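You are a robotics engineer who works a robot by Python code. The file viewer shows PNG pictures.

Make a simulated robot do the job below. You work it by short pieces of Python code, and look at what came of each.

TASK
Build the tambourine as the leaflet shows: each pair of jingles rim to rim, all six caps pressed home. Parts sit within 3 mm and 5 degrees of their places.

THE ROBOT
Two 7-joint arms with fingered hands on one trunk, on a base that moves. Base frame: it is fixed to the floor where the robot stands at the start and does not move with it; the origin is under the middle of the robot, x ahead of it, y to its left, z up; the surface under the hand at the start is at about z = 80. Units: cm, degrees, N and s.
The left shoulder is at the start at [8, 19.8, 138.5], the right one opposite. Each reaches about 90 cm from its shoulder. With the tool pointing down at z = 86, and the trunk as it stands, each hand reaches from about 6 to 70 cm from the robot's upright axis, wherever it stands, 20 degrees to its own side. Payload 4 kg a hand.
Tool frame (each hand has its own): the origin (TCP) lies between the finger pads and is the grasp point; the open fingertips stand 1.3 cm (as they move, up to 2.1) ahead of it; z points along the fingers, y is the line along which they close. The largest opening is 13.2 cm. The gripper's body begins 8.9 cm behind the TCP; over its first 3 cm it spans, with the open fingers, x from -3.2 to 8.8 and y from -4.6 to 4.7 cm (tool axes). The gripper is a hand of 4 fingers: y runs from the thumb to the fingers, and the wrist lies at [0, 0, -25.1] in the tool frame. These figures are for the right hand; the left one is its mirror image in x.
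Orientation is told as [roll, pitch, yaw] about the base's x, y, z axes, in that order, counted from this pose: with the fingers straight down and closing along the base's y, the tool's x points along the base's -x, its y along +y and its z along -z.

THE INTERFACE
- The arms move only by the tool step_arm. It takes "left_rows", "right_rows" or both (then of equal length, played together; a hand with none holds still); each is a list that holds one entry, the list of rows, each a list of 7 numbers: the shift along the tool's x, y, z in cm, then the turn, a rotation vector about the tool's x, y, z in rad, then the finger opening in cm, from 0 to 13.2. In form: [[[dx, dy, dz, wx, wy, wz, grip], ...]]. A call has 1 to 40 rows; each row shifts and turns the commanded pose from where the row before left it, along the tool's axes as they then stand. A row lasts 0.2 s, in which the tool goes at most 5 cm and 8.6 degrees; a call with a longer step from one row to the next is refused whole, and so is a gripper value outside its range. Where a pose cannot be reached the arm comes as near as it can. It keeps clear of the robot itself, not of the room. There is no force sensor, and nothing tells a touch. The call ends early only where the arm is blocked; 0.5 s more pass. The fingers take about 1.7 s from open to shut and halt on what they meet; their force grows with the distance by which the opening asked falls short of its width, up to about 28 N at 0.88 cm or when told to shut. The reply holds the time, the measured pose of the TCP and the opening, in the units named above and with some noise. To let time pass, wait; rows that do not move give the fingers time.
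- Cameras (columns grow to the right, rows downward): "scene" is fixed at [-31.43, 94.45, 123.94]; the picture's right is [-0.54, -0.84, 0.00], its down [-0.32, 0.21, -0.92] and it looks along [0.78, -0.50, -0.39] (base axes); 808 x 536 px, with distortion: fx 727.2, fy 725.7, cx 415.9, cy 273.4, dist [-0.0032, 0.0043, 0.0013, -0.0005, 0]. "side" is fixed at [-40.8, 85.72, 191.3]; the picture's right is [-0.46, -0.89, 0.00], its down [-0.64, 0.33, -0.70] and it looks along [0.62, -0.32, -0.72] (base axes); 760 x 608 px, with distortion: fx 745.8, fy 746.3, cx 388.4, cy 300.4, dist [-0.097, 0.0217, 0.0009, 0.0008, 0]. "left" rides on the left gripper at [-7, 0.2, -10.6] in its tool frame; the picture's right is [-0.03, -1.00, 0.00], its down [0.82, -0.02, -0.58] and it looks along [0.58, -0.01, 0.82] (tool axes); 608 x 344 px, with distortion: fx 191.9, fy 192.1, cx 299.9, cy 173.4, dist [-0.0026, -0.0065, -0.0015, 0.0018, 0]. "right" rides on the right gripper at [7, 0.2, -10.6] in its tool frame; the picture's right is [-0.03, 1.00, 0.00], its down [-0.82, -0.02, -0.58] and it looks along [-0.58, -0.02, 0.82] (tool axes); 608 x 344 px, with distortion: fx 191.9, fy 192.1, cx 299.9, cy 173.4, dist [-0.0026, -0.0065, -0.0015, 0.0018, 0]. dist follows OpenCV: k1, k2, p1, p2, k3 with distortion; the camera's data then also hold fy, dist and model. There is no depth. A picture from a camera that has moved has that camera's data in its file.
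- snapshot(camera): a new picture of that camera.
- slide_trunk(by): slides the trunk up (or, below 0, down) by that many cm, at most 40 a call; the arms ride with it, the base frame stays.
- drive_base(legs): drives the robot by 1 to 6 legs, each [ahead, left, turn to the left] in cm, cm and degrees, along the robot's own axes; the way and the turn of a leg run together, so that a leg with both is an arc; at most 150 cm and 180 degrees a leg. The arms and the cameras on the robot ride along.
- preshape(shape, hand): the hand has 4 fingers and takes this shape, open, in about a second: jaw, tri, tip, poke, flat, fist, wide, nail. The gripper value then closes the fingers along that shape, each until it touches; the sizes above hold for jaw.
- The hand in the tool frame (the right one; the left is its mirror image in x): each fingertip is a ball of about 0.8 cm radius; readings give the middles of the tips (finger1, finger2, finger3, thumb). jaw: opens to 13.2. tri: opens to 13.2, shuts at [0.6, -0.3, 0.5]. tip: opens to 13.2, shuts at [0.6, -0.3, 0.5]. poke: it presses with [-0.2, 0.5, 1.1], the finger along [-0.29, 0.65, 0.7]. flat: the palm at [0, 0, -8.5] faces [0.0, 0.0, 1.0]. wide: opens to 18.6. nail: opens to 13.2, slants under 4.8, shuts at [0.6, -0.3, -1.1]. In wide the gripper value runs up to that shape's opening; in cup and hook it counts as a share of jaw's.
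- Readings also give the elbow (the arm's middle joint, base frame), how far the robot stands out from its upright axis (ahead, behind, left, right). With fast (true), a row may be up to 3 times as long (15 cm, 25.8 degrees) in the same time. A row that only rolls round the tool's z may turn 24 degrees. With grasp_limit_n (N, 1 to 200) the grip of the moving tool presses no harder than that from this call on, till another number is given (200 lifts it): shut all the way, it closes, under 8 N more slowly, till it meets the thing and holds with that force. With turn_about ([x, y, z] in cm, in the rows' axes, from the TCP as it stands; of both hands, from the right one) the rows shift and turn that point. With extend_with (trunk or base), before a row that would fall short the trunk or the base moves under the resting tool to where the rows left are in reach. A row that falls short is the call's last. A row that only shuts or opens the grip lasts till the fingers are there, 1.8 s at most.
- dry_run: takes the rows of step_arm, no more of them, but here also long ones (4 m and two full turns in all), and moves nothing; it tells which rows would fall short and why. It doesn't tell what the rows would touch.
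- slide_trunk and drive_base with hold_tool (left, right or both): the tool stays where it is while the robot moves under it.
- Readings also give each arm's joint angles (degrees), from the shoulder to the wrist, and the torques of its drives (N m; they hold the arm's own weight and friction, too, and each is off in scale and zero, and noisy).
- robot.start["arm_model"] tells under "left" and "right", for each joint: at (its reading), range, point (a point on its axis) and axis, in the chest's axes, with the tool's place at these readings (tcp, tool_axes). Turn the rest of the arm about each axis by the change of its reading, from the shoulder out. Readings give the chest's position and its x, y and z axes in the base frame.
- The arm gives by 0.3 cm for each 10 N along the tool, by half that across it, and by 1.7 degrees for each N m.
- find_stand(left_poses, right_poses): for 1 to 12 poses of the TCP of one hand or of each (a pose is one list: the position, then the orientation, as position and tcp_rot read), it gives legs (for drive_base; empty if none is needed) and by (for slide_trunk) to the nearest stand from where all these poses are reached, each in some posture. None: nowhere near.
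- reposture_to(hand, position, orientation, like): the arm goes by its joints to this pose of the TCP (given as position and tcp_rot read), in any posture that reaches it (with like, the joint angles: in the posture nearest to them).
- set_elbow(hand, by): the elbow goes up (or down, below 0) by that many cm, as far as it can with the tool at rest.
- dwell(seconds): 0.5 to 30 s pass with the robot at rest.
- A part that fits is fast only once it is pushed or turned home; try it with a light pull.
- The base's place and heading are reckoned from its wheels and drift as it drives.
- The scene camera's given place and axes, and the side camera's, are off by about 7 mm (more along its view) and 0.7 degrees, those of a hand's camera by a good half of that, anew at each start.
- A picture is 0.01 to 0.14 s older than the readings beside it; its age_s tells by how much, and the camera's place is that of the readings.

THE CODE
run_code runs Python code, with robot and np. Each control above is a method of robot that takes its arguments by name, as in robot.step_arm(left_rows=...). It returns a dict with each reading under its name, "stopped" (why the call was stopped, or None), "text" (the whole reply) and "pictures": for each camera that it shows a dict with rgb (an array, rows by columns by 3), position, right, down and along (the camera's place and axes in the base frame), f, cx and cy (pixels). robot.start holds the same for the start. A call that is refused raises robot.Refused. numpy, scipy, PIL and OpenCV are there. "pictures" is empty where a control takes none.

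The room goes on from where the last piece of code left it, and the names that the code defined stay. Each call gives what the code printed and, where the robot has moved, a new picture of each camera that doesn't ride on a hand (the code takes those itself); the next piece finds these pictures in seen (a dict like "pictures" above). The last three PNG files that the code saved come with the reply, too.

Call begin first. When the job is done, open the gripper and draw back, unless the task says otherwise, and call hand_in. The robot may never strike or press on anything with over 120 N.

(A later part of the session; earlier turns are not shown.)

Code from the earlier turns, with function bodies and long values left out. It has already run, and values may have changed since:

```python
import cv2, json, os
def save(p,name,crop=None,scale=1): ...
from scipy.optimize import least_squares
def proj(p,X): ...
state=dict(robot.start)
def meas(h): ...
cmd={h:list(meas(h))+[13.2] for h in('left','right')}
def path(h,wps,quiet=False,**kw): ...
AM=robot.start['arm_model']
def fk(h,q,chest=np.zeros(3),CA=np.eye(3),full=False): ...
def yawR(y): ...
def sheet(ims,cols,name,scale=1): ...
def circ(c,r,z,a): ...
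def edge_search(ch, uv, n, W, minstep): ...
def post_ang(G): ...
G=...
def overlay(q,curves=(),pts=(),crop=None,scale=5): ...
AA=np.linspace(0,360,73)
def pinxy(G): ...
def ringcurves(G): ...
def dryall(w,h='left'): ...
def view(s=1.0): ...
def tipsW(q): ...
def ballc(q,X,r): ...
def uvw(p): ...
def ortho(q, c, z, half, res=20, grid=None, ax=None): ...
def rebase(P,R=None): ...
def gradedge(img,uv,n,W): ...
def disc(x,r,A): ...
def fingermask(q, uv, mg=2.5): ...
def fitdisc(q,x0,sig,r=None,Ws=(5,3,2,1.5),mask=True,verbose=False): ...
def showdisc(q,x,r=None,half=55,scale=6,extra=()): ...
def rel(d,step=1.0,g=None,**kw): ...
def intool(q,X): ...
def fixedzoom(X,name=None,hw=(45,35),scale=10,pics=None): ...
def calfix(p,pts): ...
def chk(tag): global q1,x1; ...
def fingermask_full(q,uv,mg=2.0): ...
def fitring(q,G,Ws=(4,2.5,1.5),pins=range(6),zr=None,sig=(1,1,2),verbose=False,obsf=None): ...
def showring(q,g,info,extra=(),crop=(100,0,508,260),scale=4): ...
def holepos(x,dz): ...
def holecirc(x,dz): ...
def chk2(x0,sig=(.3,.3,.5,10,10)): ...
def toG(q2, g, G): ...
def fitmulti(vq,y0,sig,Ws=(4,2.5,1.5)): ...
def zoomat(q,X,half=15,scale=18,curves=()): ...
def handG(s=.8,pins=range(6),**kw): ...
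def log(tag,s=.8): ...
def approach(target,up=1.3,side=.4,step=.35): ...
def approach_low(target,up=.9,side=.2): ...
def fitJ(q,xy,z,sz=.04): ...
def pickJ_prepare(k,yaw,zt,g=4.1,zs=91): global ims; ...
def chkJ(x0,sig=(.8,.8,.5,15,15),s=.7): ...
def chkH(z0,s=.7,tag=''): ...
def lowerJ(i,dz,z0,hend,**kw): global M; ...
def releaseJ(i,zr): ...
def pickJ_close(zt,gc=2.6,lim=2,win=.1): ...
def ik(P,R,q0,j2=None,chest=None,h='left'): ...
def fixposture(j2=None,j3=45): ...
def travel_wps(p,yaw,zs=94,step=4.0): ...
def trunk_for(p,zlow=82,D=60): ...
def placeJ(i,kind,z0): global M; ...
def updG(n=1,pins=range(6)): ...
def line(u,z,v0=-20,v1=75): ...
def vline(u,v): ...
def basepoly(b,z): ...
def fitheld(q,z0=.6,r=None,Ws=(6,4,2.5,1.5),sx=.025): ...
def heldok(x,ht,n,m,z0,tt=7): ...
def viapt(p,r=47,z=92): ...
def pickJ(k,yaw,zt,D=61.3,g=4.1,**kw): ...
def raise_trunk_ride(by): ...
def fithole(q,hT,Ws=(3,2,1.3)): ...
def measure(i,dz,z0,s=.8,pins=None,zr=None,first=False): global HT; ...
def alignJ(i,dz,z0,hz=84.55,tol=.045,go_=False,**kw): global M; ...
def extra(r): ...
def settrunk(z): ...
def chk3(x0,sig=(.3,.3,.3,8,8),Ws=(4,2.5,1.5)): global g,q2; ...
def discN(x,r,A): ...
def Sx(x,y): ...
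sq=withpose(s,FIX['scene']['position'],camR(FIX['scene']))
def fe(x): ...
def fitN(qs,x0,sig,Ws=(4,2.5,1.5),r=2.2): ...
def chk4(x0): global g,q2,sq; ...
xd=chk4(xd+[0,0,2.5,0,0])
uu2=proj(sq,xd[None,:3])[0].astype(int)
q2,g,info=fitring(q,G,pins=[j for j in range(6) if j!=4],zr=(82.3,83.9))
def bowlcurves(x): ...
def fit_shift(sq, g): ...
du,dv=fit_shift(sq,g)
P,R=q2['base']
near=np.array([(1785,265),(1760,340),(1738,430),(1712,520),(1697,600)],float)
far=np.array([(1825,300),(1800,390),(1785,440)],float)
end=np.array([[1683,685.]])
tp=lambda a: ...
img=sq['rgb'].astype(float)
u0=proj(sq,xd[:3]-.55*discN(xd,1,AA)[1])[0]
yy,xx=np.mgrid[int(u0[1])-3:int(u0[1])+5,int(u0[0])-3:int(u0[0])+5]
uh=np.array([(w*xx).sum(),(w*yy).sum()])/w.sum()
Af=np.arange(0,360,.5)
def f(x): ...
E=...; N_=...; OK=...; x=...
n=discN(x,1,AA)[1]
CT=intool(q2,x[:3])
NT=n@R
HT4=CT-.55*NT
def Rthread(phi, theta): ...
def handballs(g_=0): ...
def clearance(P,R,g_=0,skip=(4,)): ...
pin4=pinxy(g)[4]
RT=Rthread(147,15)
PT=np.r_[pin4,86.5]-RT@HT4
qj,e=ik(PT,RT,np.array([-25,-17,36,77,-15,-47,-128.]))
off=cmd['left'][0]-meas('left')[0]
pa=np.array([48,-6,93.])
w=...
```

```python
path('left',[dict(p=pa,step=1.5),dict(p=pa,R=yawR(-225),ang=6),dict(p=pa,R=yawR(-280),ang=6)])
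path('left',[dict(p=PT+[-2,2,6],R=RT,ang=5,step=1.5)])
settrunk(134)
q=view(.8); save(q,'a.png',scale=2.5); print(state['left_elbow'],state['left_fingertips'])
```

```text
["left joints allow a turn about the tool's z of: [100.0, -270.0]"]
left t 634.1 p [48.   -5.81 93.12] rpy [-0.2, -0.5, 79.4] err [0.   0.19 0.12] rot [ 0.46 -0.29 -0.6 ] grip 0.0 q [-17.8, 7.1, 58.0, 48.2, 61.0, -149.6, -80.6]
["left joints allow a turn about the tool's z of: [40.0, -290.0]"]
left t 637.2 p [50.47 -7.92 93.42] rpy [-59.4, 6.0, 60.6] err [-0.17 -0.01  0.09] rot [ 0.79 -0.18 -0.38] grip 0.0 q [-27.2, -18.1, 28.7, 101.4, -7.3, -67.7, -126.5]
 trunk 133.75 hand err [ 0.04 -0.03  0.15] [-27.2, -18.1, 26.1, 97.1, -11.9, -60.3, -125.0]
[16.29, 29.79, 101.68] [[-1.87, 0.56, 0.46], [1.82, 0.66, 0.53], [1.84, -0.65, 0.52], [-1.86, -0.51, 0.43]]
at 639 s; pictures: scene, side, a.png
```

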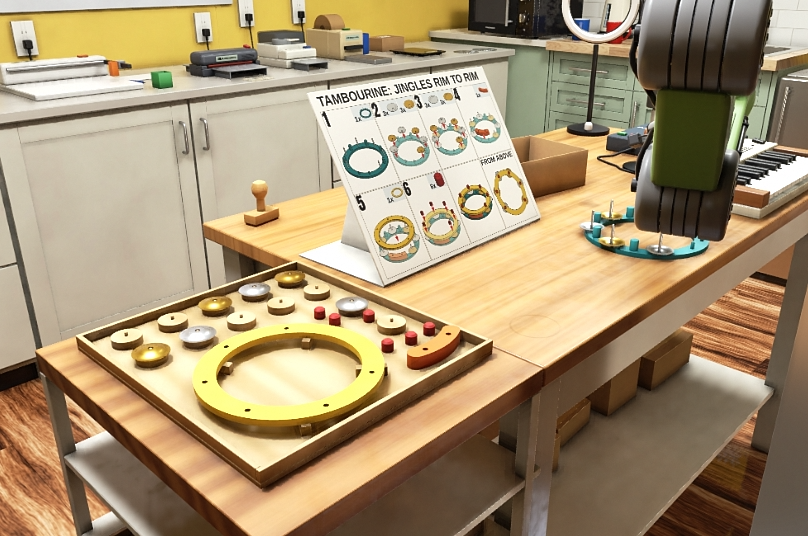

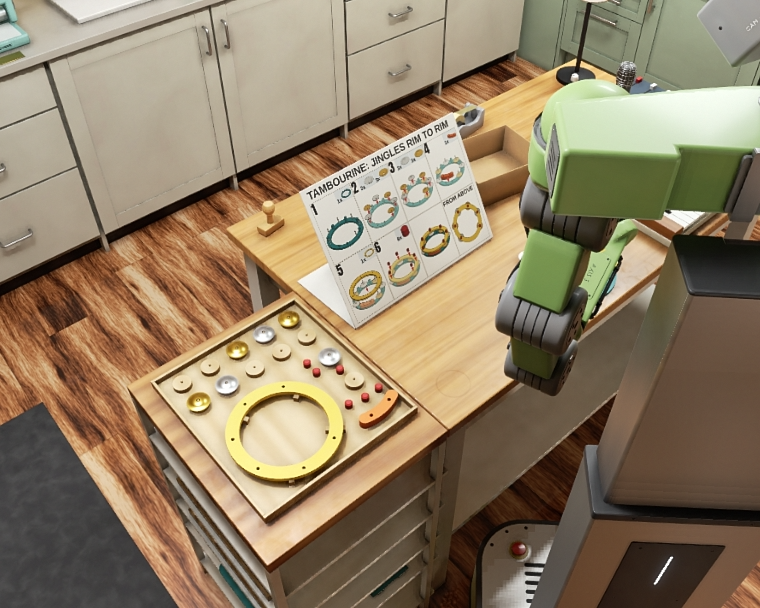

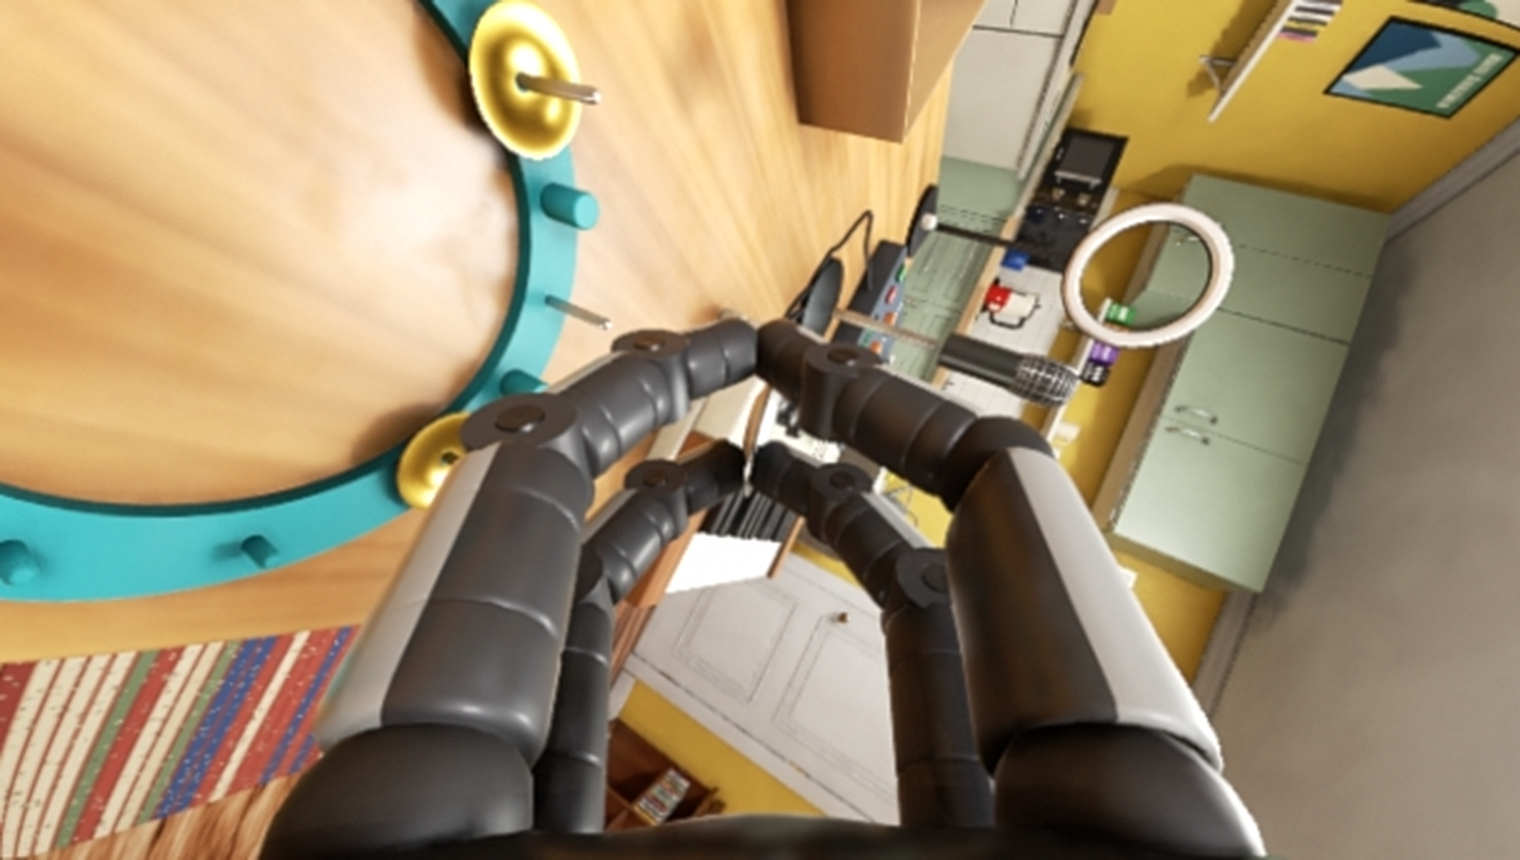

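```python
G['c']=np.array([48.3,-4.15]); G['a']=19.65
pin4=pinxy(G)[4]
def tmeas(show=True,s=.8,crop=(60,0,400,300),pins=(2,3,4),zr=(81.6,83.8)):
    q=view(s); q2,g,info=fitring(q,G,pins=pins,zr=zr); P,R=q2['base']; h=P+R@HT4
    d=pinxy(g)[4]-h[:2]
    print('hole',h,'pin-hole',d,'ring',info['x'],'sd',info['sd'][:4],info['n'],round(info['mad'],2))
    n=R@NT; x=np.r_[P+R@CT,np.degrees(np.arccos(n[2])),np.degrees(np.arctan2(n[1],n[0]))]
    im=showring(q2,g,info,extra=bowlcurves(x),crop=crop,scale=4.5)
    return dict(q=q2,g=g,h=h,d=d,x=x,im=im,info=info)
path('left',[dict(p=np.r_[pin4,90]-RT@HT4,step=1)])
M=tmeas(); save(M['im'],'a.png')
path('left',[dict(p=np.r_[pin4,87]-RT@HT4,step=.6)])
M=tmeas(); save(M['im'],'b.png')
```

```text
["left joints allow a turn about the tool's z of: [40.0, -290.0]"]
left t 640.5 p [52.6  -9.88 90.99] rpy [-59.5, 6.0, 60.7] err [-0.03 -0.02  0.16] rot [ 0.75 -0.27 -0.27] grip 0.0 q [-26.0, -12.2, 23.3, 89.7, -14.2, -55.0, -125.2]
hole [ 53.41 -11.63  90.08] pin-hole [ 0.03 -0.1 ] ring [-0.04 -0.03 -0.18 -0.08 -0.01 -0.  ] sd [0.02 0.02 0.12 0.01] {'Riw': 35, 'pin': 11, 'Roo': 24} 0.06
code20:53: RuntimeWarning: invalid value encountered in cast
  cv2.polylines(im,[np.round(tp(c)*16).astype(np.int32)],False,col,1,cv2.LINE_AA,4)
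["left joints allow a turn about the tool's z of: [50.0, -290.0]"]
left t 642.6 p [52.46 -9.92 87.9 ] rpy [-59.5, 6.0, 60.7] err [-0.17 -0.06  0.07] rot [ 0.75 -0.27 -0.27] grip 0.0 q [-26.0, -11.0, 20.3, 86.2, -18.3, -49.6, -123.1]
hole [ 53.36 -11.7   86.97] pin-hole [ 0.08 -0.07] ring [-0.04 -0.07 -0.2   0.02  0.01  0.03] sd [0.02 0.03 0.19 0.02] {'Riw': 28, 'pin': 4, 'Roo': 16} 0.06
at 643 s; pictures: scene, side, a.png, b.png
```

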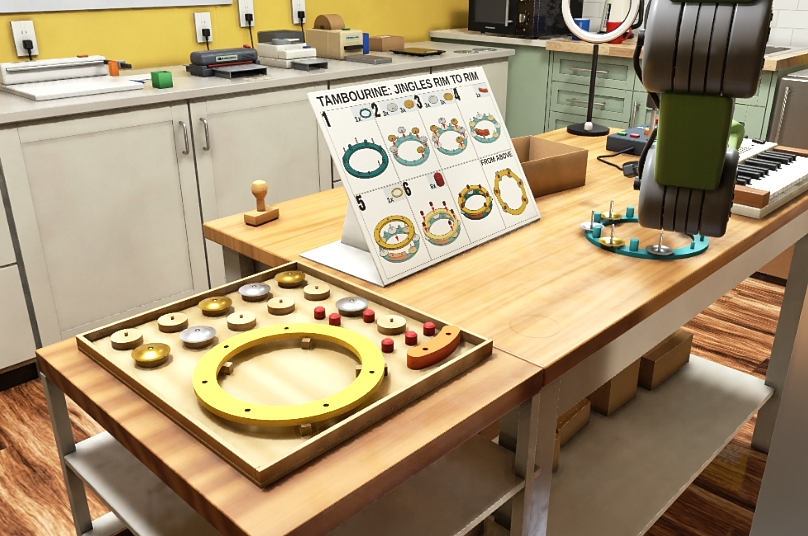

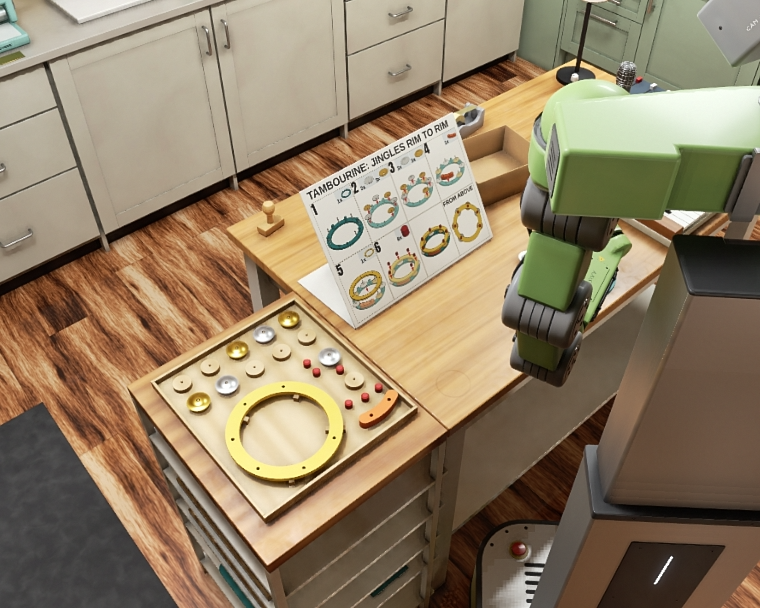

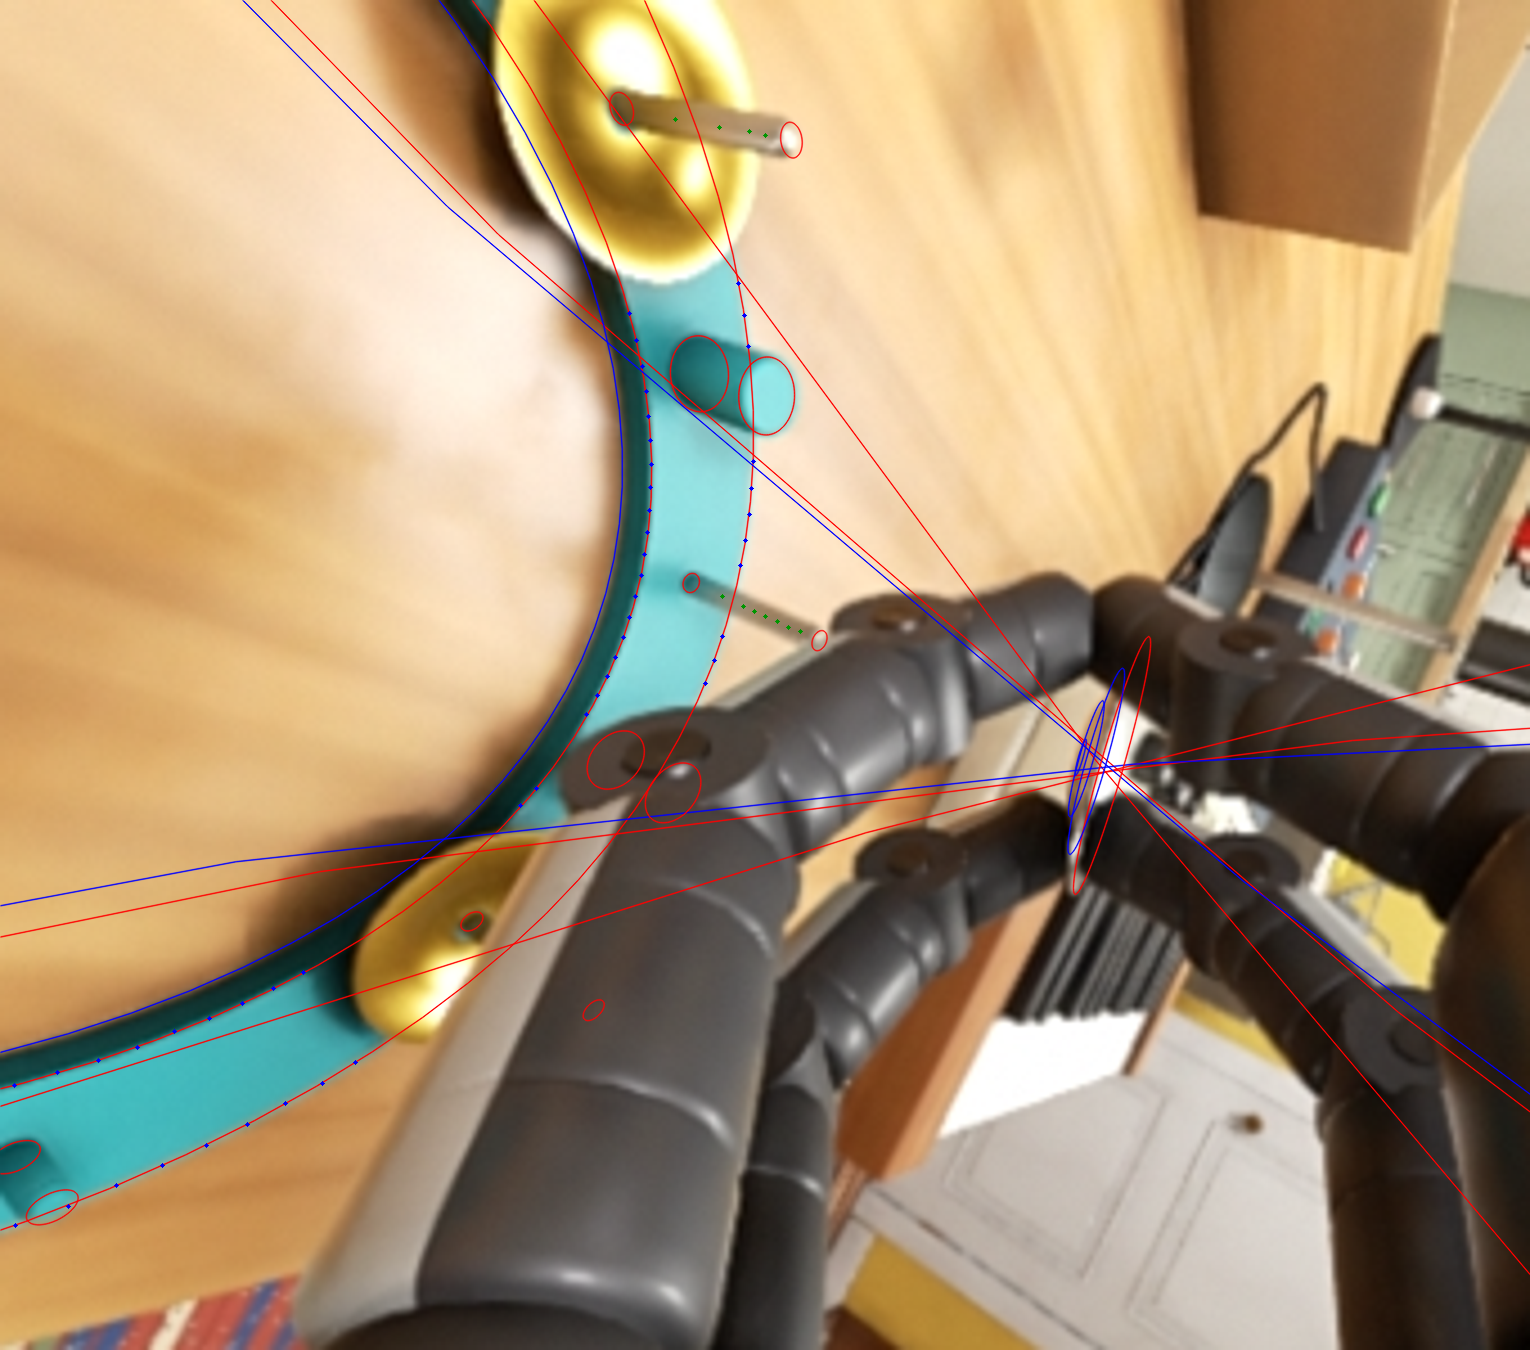

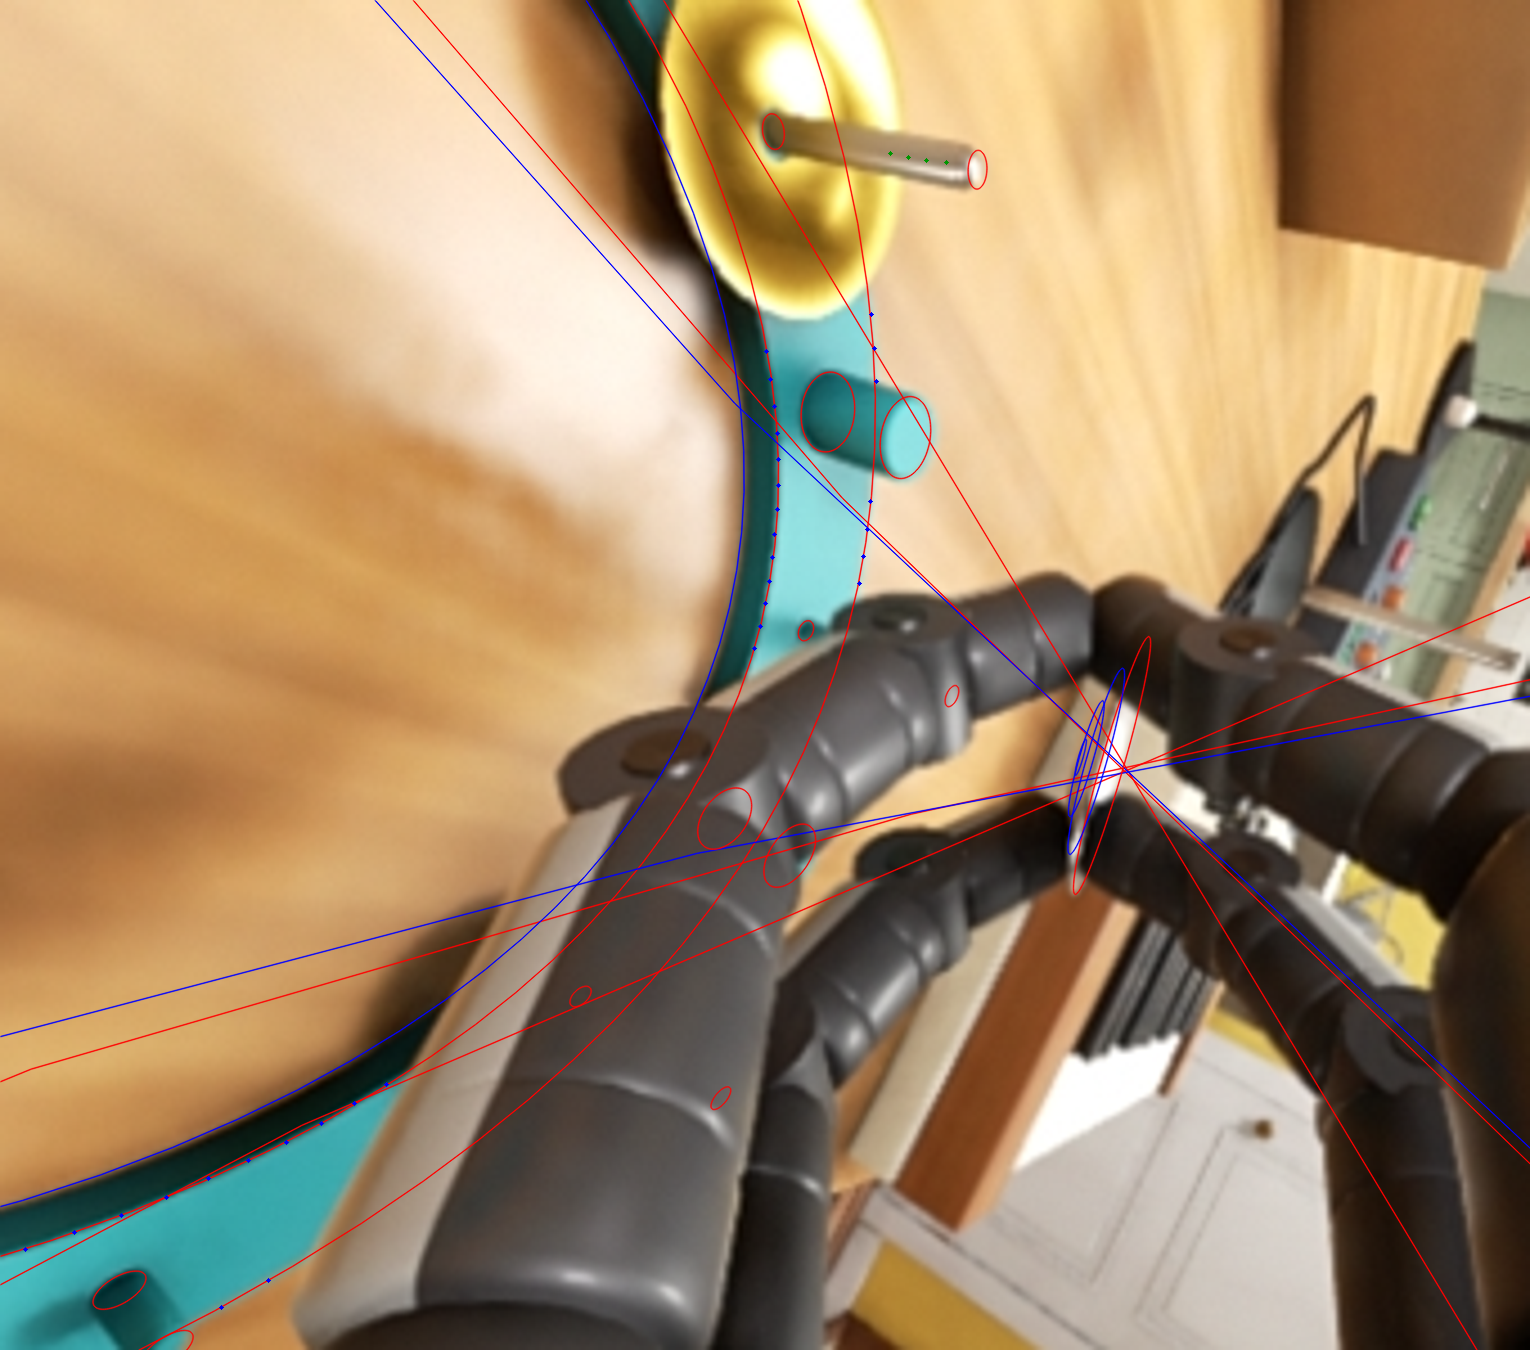

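```python
_rc=ringcurves
def showring(q,g,info,extra=(),crop=(100,0,508,260),scale=4):
    cs=[]
    for c in ringcurves(g):
        X=c[0] if isinstance(c,tuple) else c; ok=((X-q['position'])@q['along'])>2.0
        if ok.all(): cs.append(c)
        elif ok.any():
            k=np.argmin(ok); X2=np.roll(X,-k,0)[np.roll(ok,-k)]
            cs.append((X2,c[1]) if isinstance(c,tuple) else X2)
    im=overlay(q,cs+list(extra),crop=crop,scale=scale)
    for k_,v in info['D'].items():
        for e in v[2]: cv2.circle(im,tuple(int(a) for a in (e+.5-crop[:2])*scale),2,(0,0,255) if k_!='pin' else (0,150,0),-1)
    return im
def tz(M):
    q2=M['q']; p=pinxy(M['g'])[4]
    return [overlay(q2,[bowlcurves(M['x'])[0],bowlcurves(M['x'])[3],(circ(p,.2,84.2,AA),2),(np.array([[*p,82],[*p,84.2]]),2)],crop=(275,140,325,205),scale=9),overlay(q2,[],crop=(275,140,325,205),scale=9)]
ims=[]
rel([*M['d'],85.5-M['h'][2]],.4); M=tmeas(pins=(3,)); ims+=tz(M)
rel([*M['d'],84.7-M['h'][2]],.25); M=tmeas(pins=(3,)); ims+=tz(M)
sheet(ims,4,'a.png'); save(M['im'],'b.png',scale=.7)
```

```text
hole [ 53.55 -11.63  85.64] pin-hole [-0.06 -0.11] ring [ 0.02 -0.04 -0.27  0.04 -0.    0.01] sd [0.02 0.04 0.28 0.02] {'Riw': 20, 'pin': 4, 'Roo': 10} 0.09
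hole [ 53.41 -11.88  84.67] pin-hole [0.03 0.13] ring [-0.01 -0.02 -0.46  0.06  0.02 -0.  ] sd [0.02 0.05 0.32 0.02] {'Riw': 17, 'pin': 6, 'Roo': 8} 0.05
at 647 s; pictures: scene, side, a.png, b.png
```

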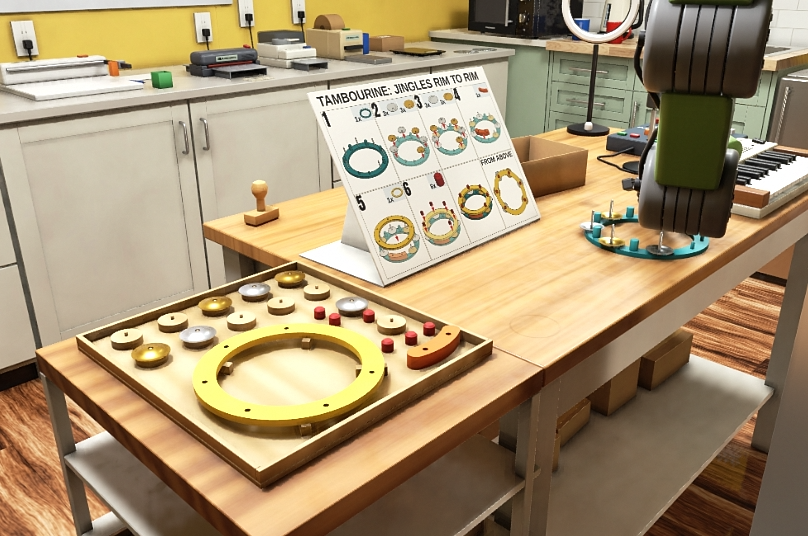

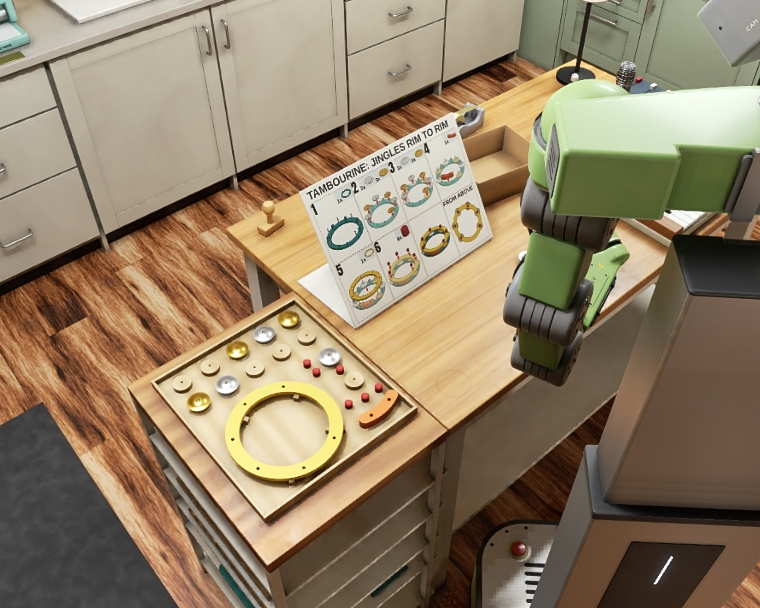

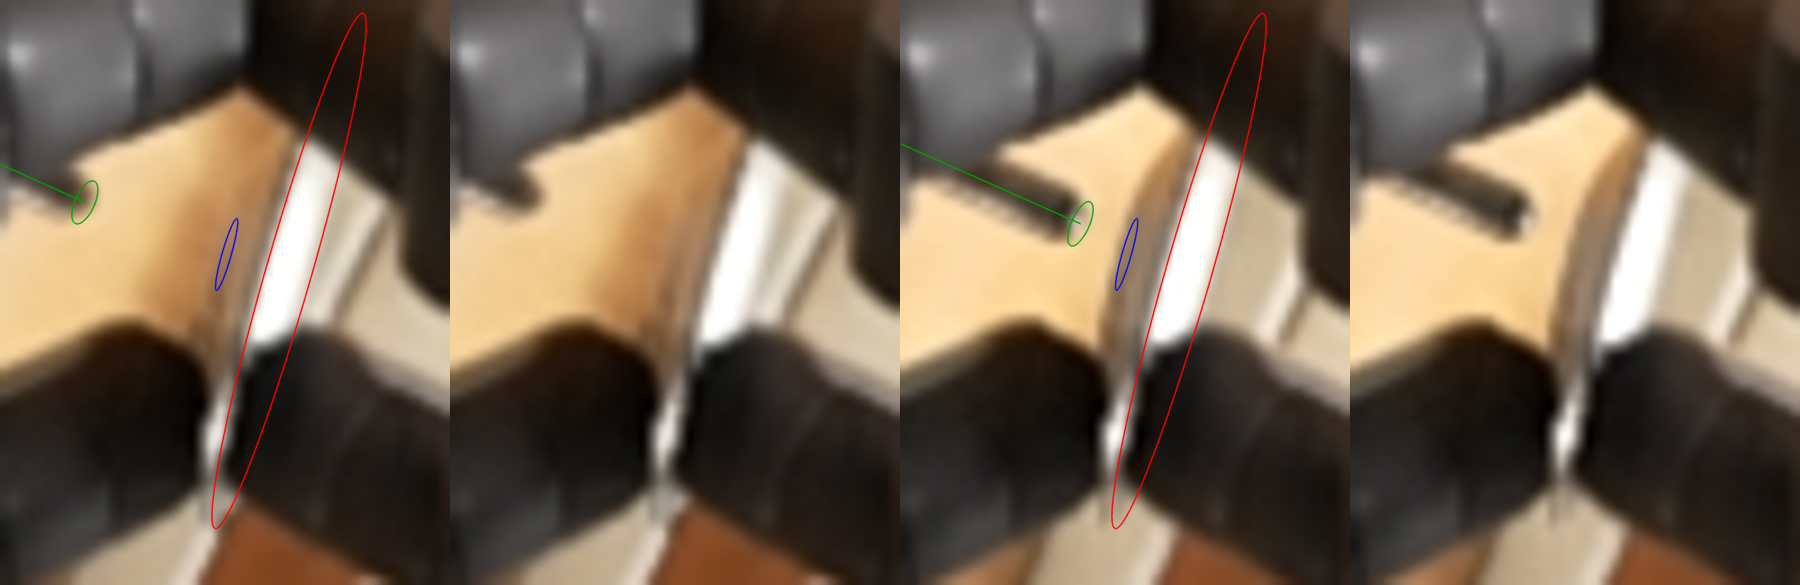

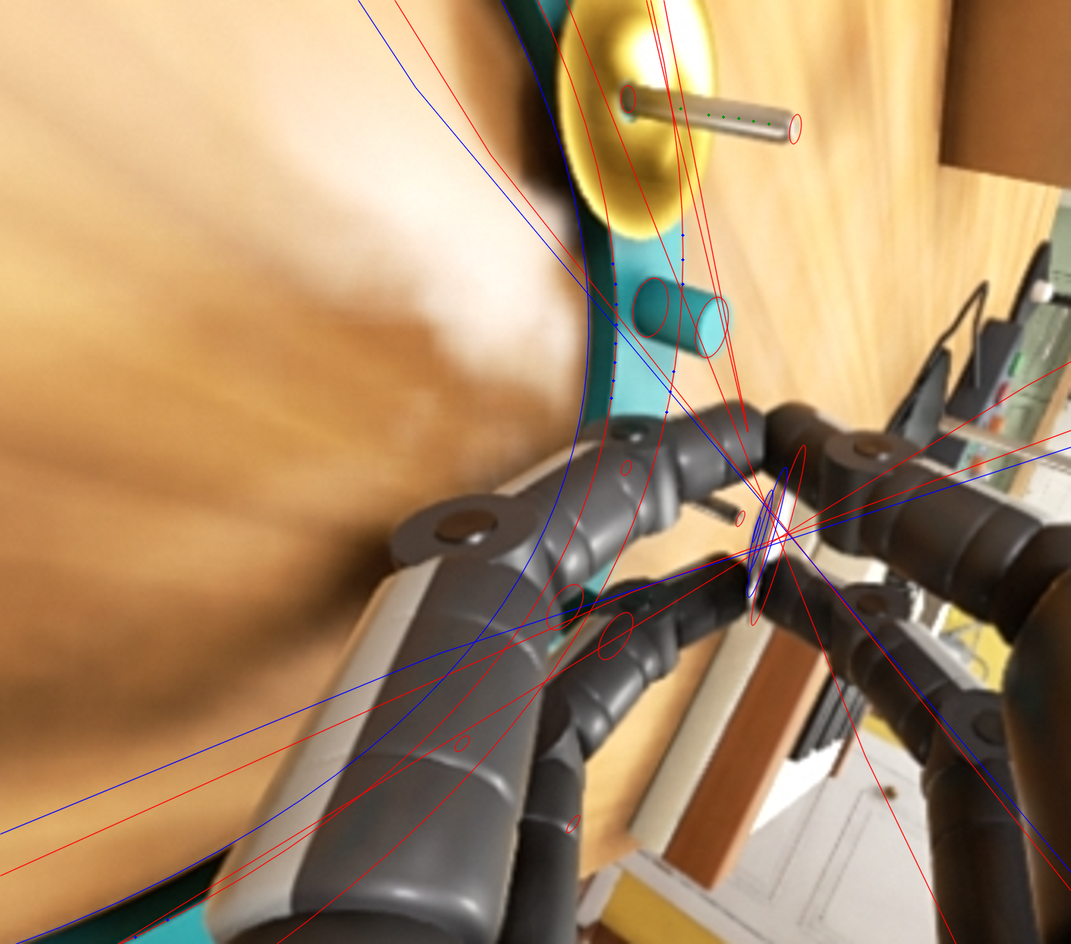

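```python
ims=[]
tgt=cmd['left'][0]+np.r_[M['d']*.6,84.55-M['h'][2]]
for it in range(5):
    approach(tgt,up=.8,side=.3); M=tmeas(pins=(3,))
    if np.linalg.norm(M['d'])<.05: break
    tgt=tgt+np.r_[M['d']*.6,(84.55-M['h'][2])*.6]
ims+=tz(M)
sheet(ims,4,'a.png')
```

```text
hole [ 53.44 -11.59  84.61] pin-hole [ 0.03 -0.09] ring [-0.02  0.02 -0.17 -0.02 -0.    0.01] sd [0.02 0.05 0.32 0.02] {'Riw': 15, 'pin': 6, 'Roo': 5} 0.04
hole [ 53.4  -11.67  84.5 ] pin-hole [ 0.   -0.02] ring [-0.07  0.02 -0.28  0.05  0.02  0.01] sd [0.02 0.05 0.33 0.02] {'Riw': 15, 'pin': 6, 'Roo': 4} 0.03
at 652 s; pictures: scene, side, a.png
```

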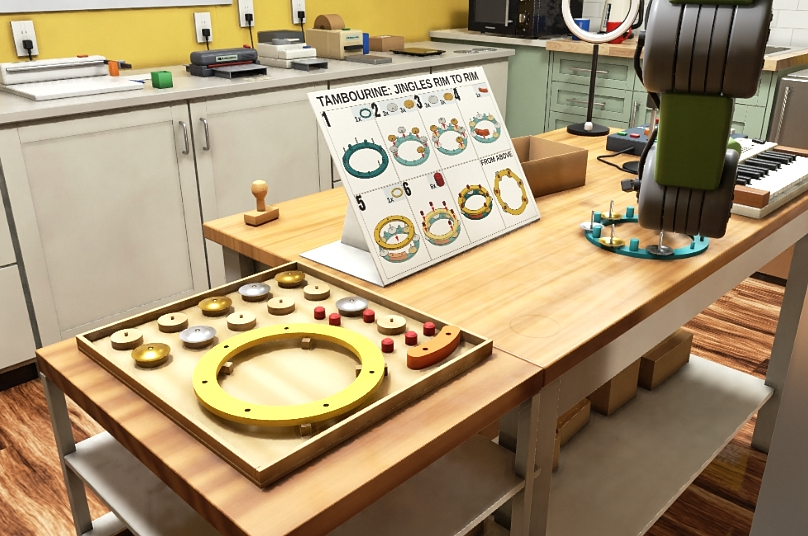

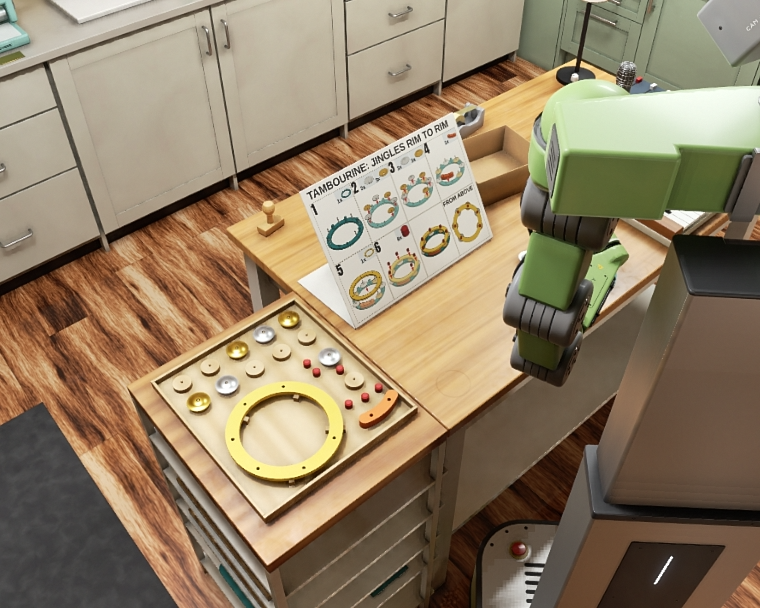

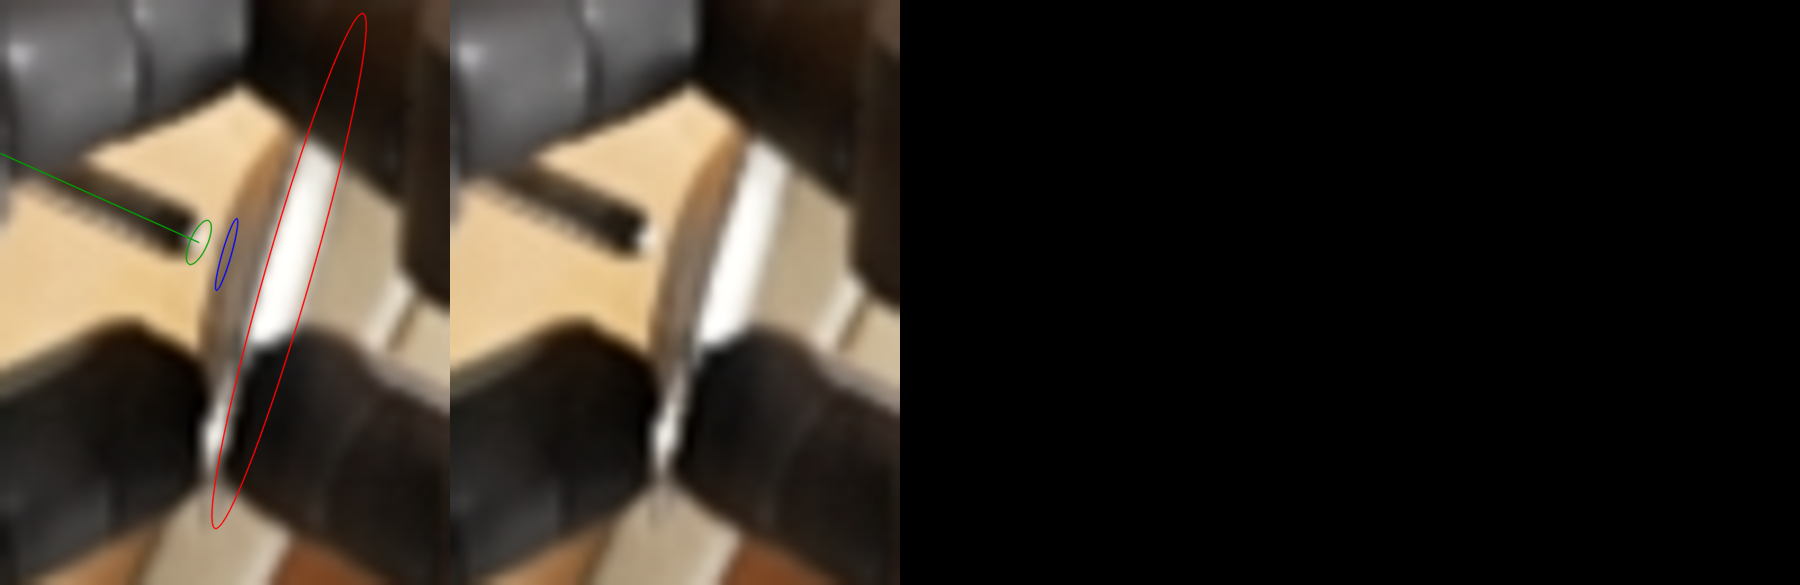

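```python
ims=[]
rel([0,0,-.45],.15); M=tmeas(pins=(3,)); ims+=tz(M)
rel([0,0,-.35],.15); M=tmeas(pins=(3,)); ims+=tz(M)
sheet(ims,4,'a.png')
```

```text
hole [ 53.44 -11.71  83.99] pin-hole [0.06 0.04] ring [ 0.02  0.03 -0.19  0.02  0.    0.  ] sd [0.02 0.06 0.39 0.02] {'Riw': 15, 'pin': 5, 'Roo': 5} 0.05
hole [ 53.47 -11.69  83.72] pin-hole [ 0.06 -0.04] ring [ 0.03 -0.03 -0.1  -0.07 -0.01 -0.  ] sd [0.02 0.09 0.53 0.03] {'Riw': 11, 'pin': 5, 'Roo': 4} 0.09
at 655 s; pictures: scene, side, a.png
```

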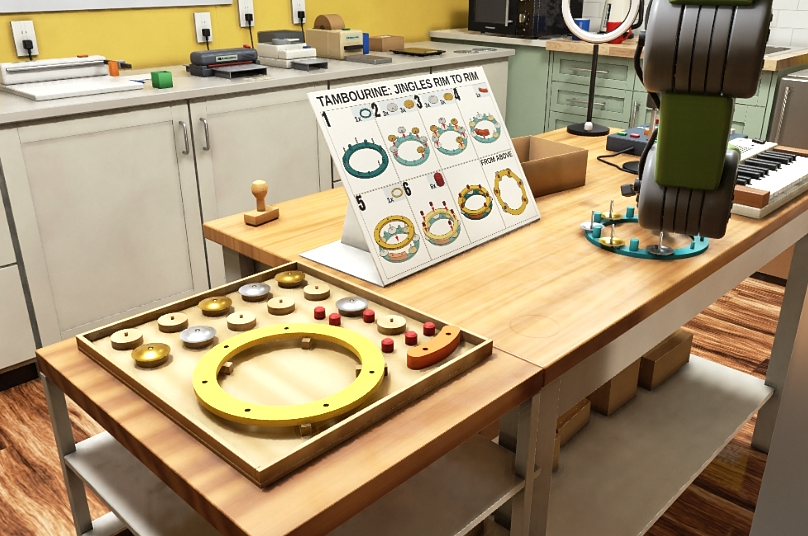

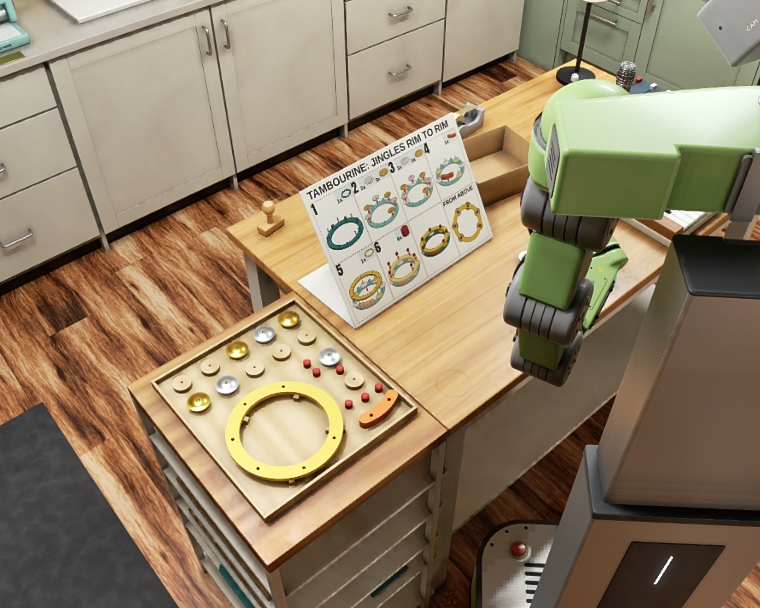

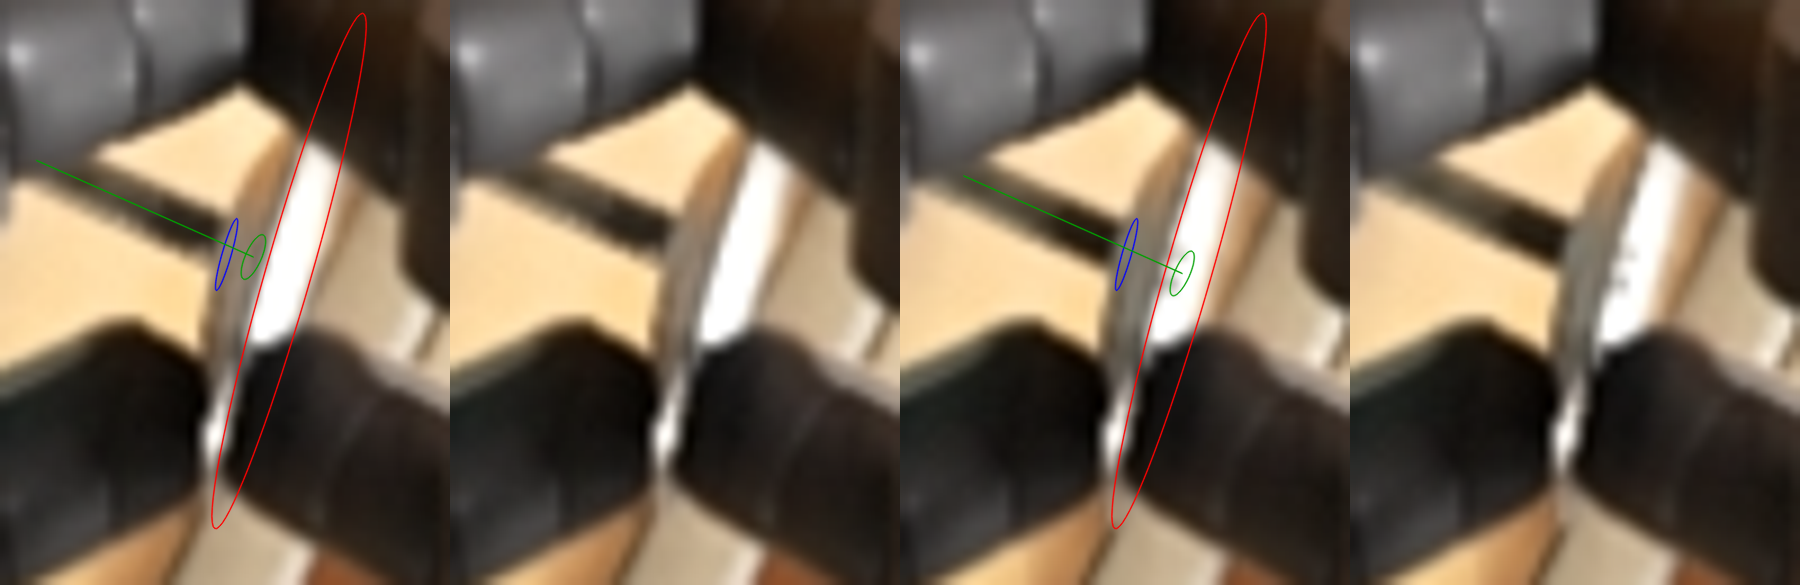

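```python
ims=[]
rel([0.02,0,-.35],.15); M=tmeas(pins=(3,)); ims+=tz(M)
rel([0,0,-.35],.15); M=tmeas(pins=(3,)); ims+=tz(M)
sheet(ims,4,'a.png'); save(M['q'],'b.png',scale=2.5); P,R=M['q']['base']; print(clearance(P,R,0),clearance(P,R,1.5),clearance(P,R,2.5))
```

```text
hole [ 53.44 -11.65  83.45] pin-hole [ 0.11 -0.15] ring [-0.02 -0.17  0.49 -0.06 -0.   -0.  ] sd [0.02 0.1  0.6  0.03] {'Riw': 9, 'pin': 5, 'Roo': 2} 0.04
hole [ 53.53 -11.68  83.01] pin-hole [-0.    0.02] ring [ 0.07  0.06 -0.39  0.05  0.01 -0.  ] sd [0.02 0.1  0.64 0.03] {'Riw': 7, 'pin': 5, 'Roo': 2} 0.05
{'table': 1.35, 'pin0': 2.38, 'j3': 2.49, 'pin4': -0.01, 'j4': 0.86, 'j5': 1.41, 'post': 0.99} {'table': 0.87, 'pin0': 2.38, 'j3': 2.46, 'pin4': 0.21, 'j4': 0.37, 'j5': 1.13, 'post': 0.88} {'table': 0.55, 'pin0': 2.38, 'pin4': 0.57, 'j4': -0.03, 'j5': 0.98, 'post': 0.87}
at 659 s; pictures: scene, side, a.png, b.png
```

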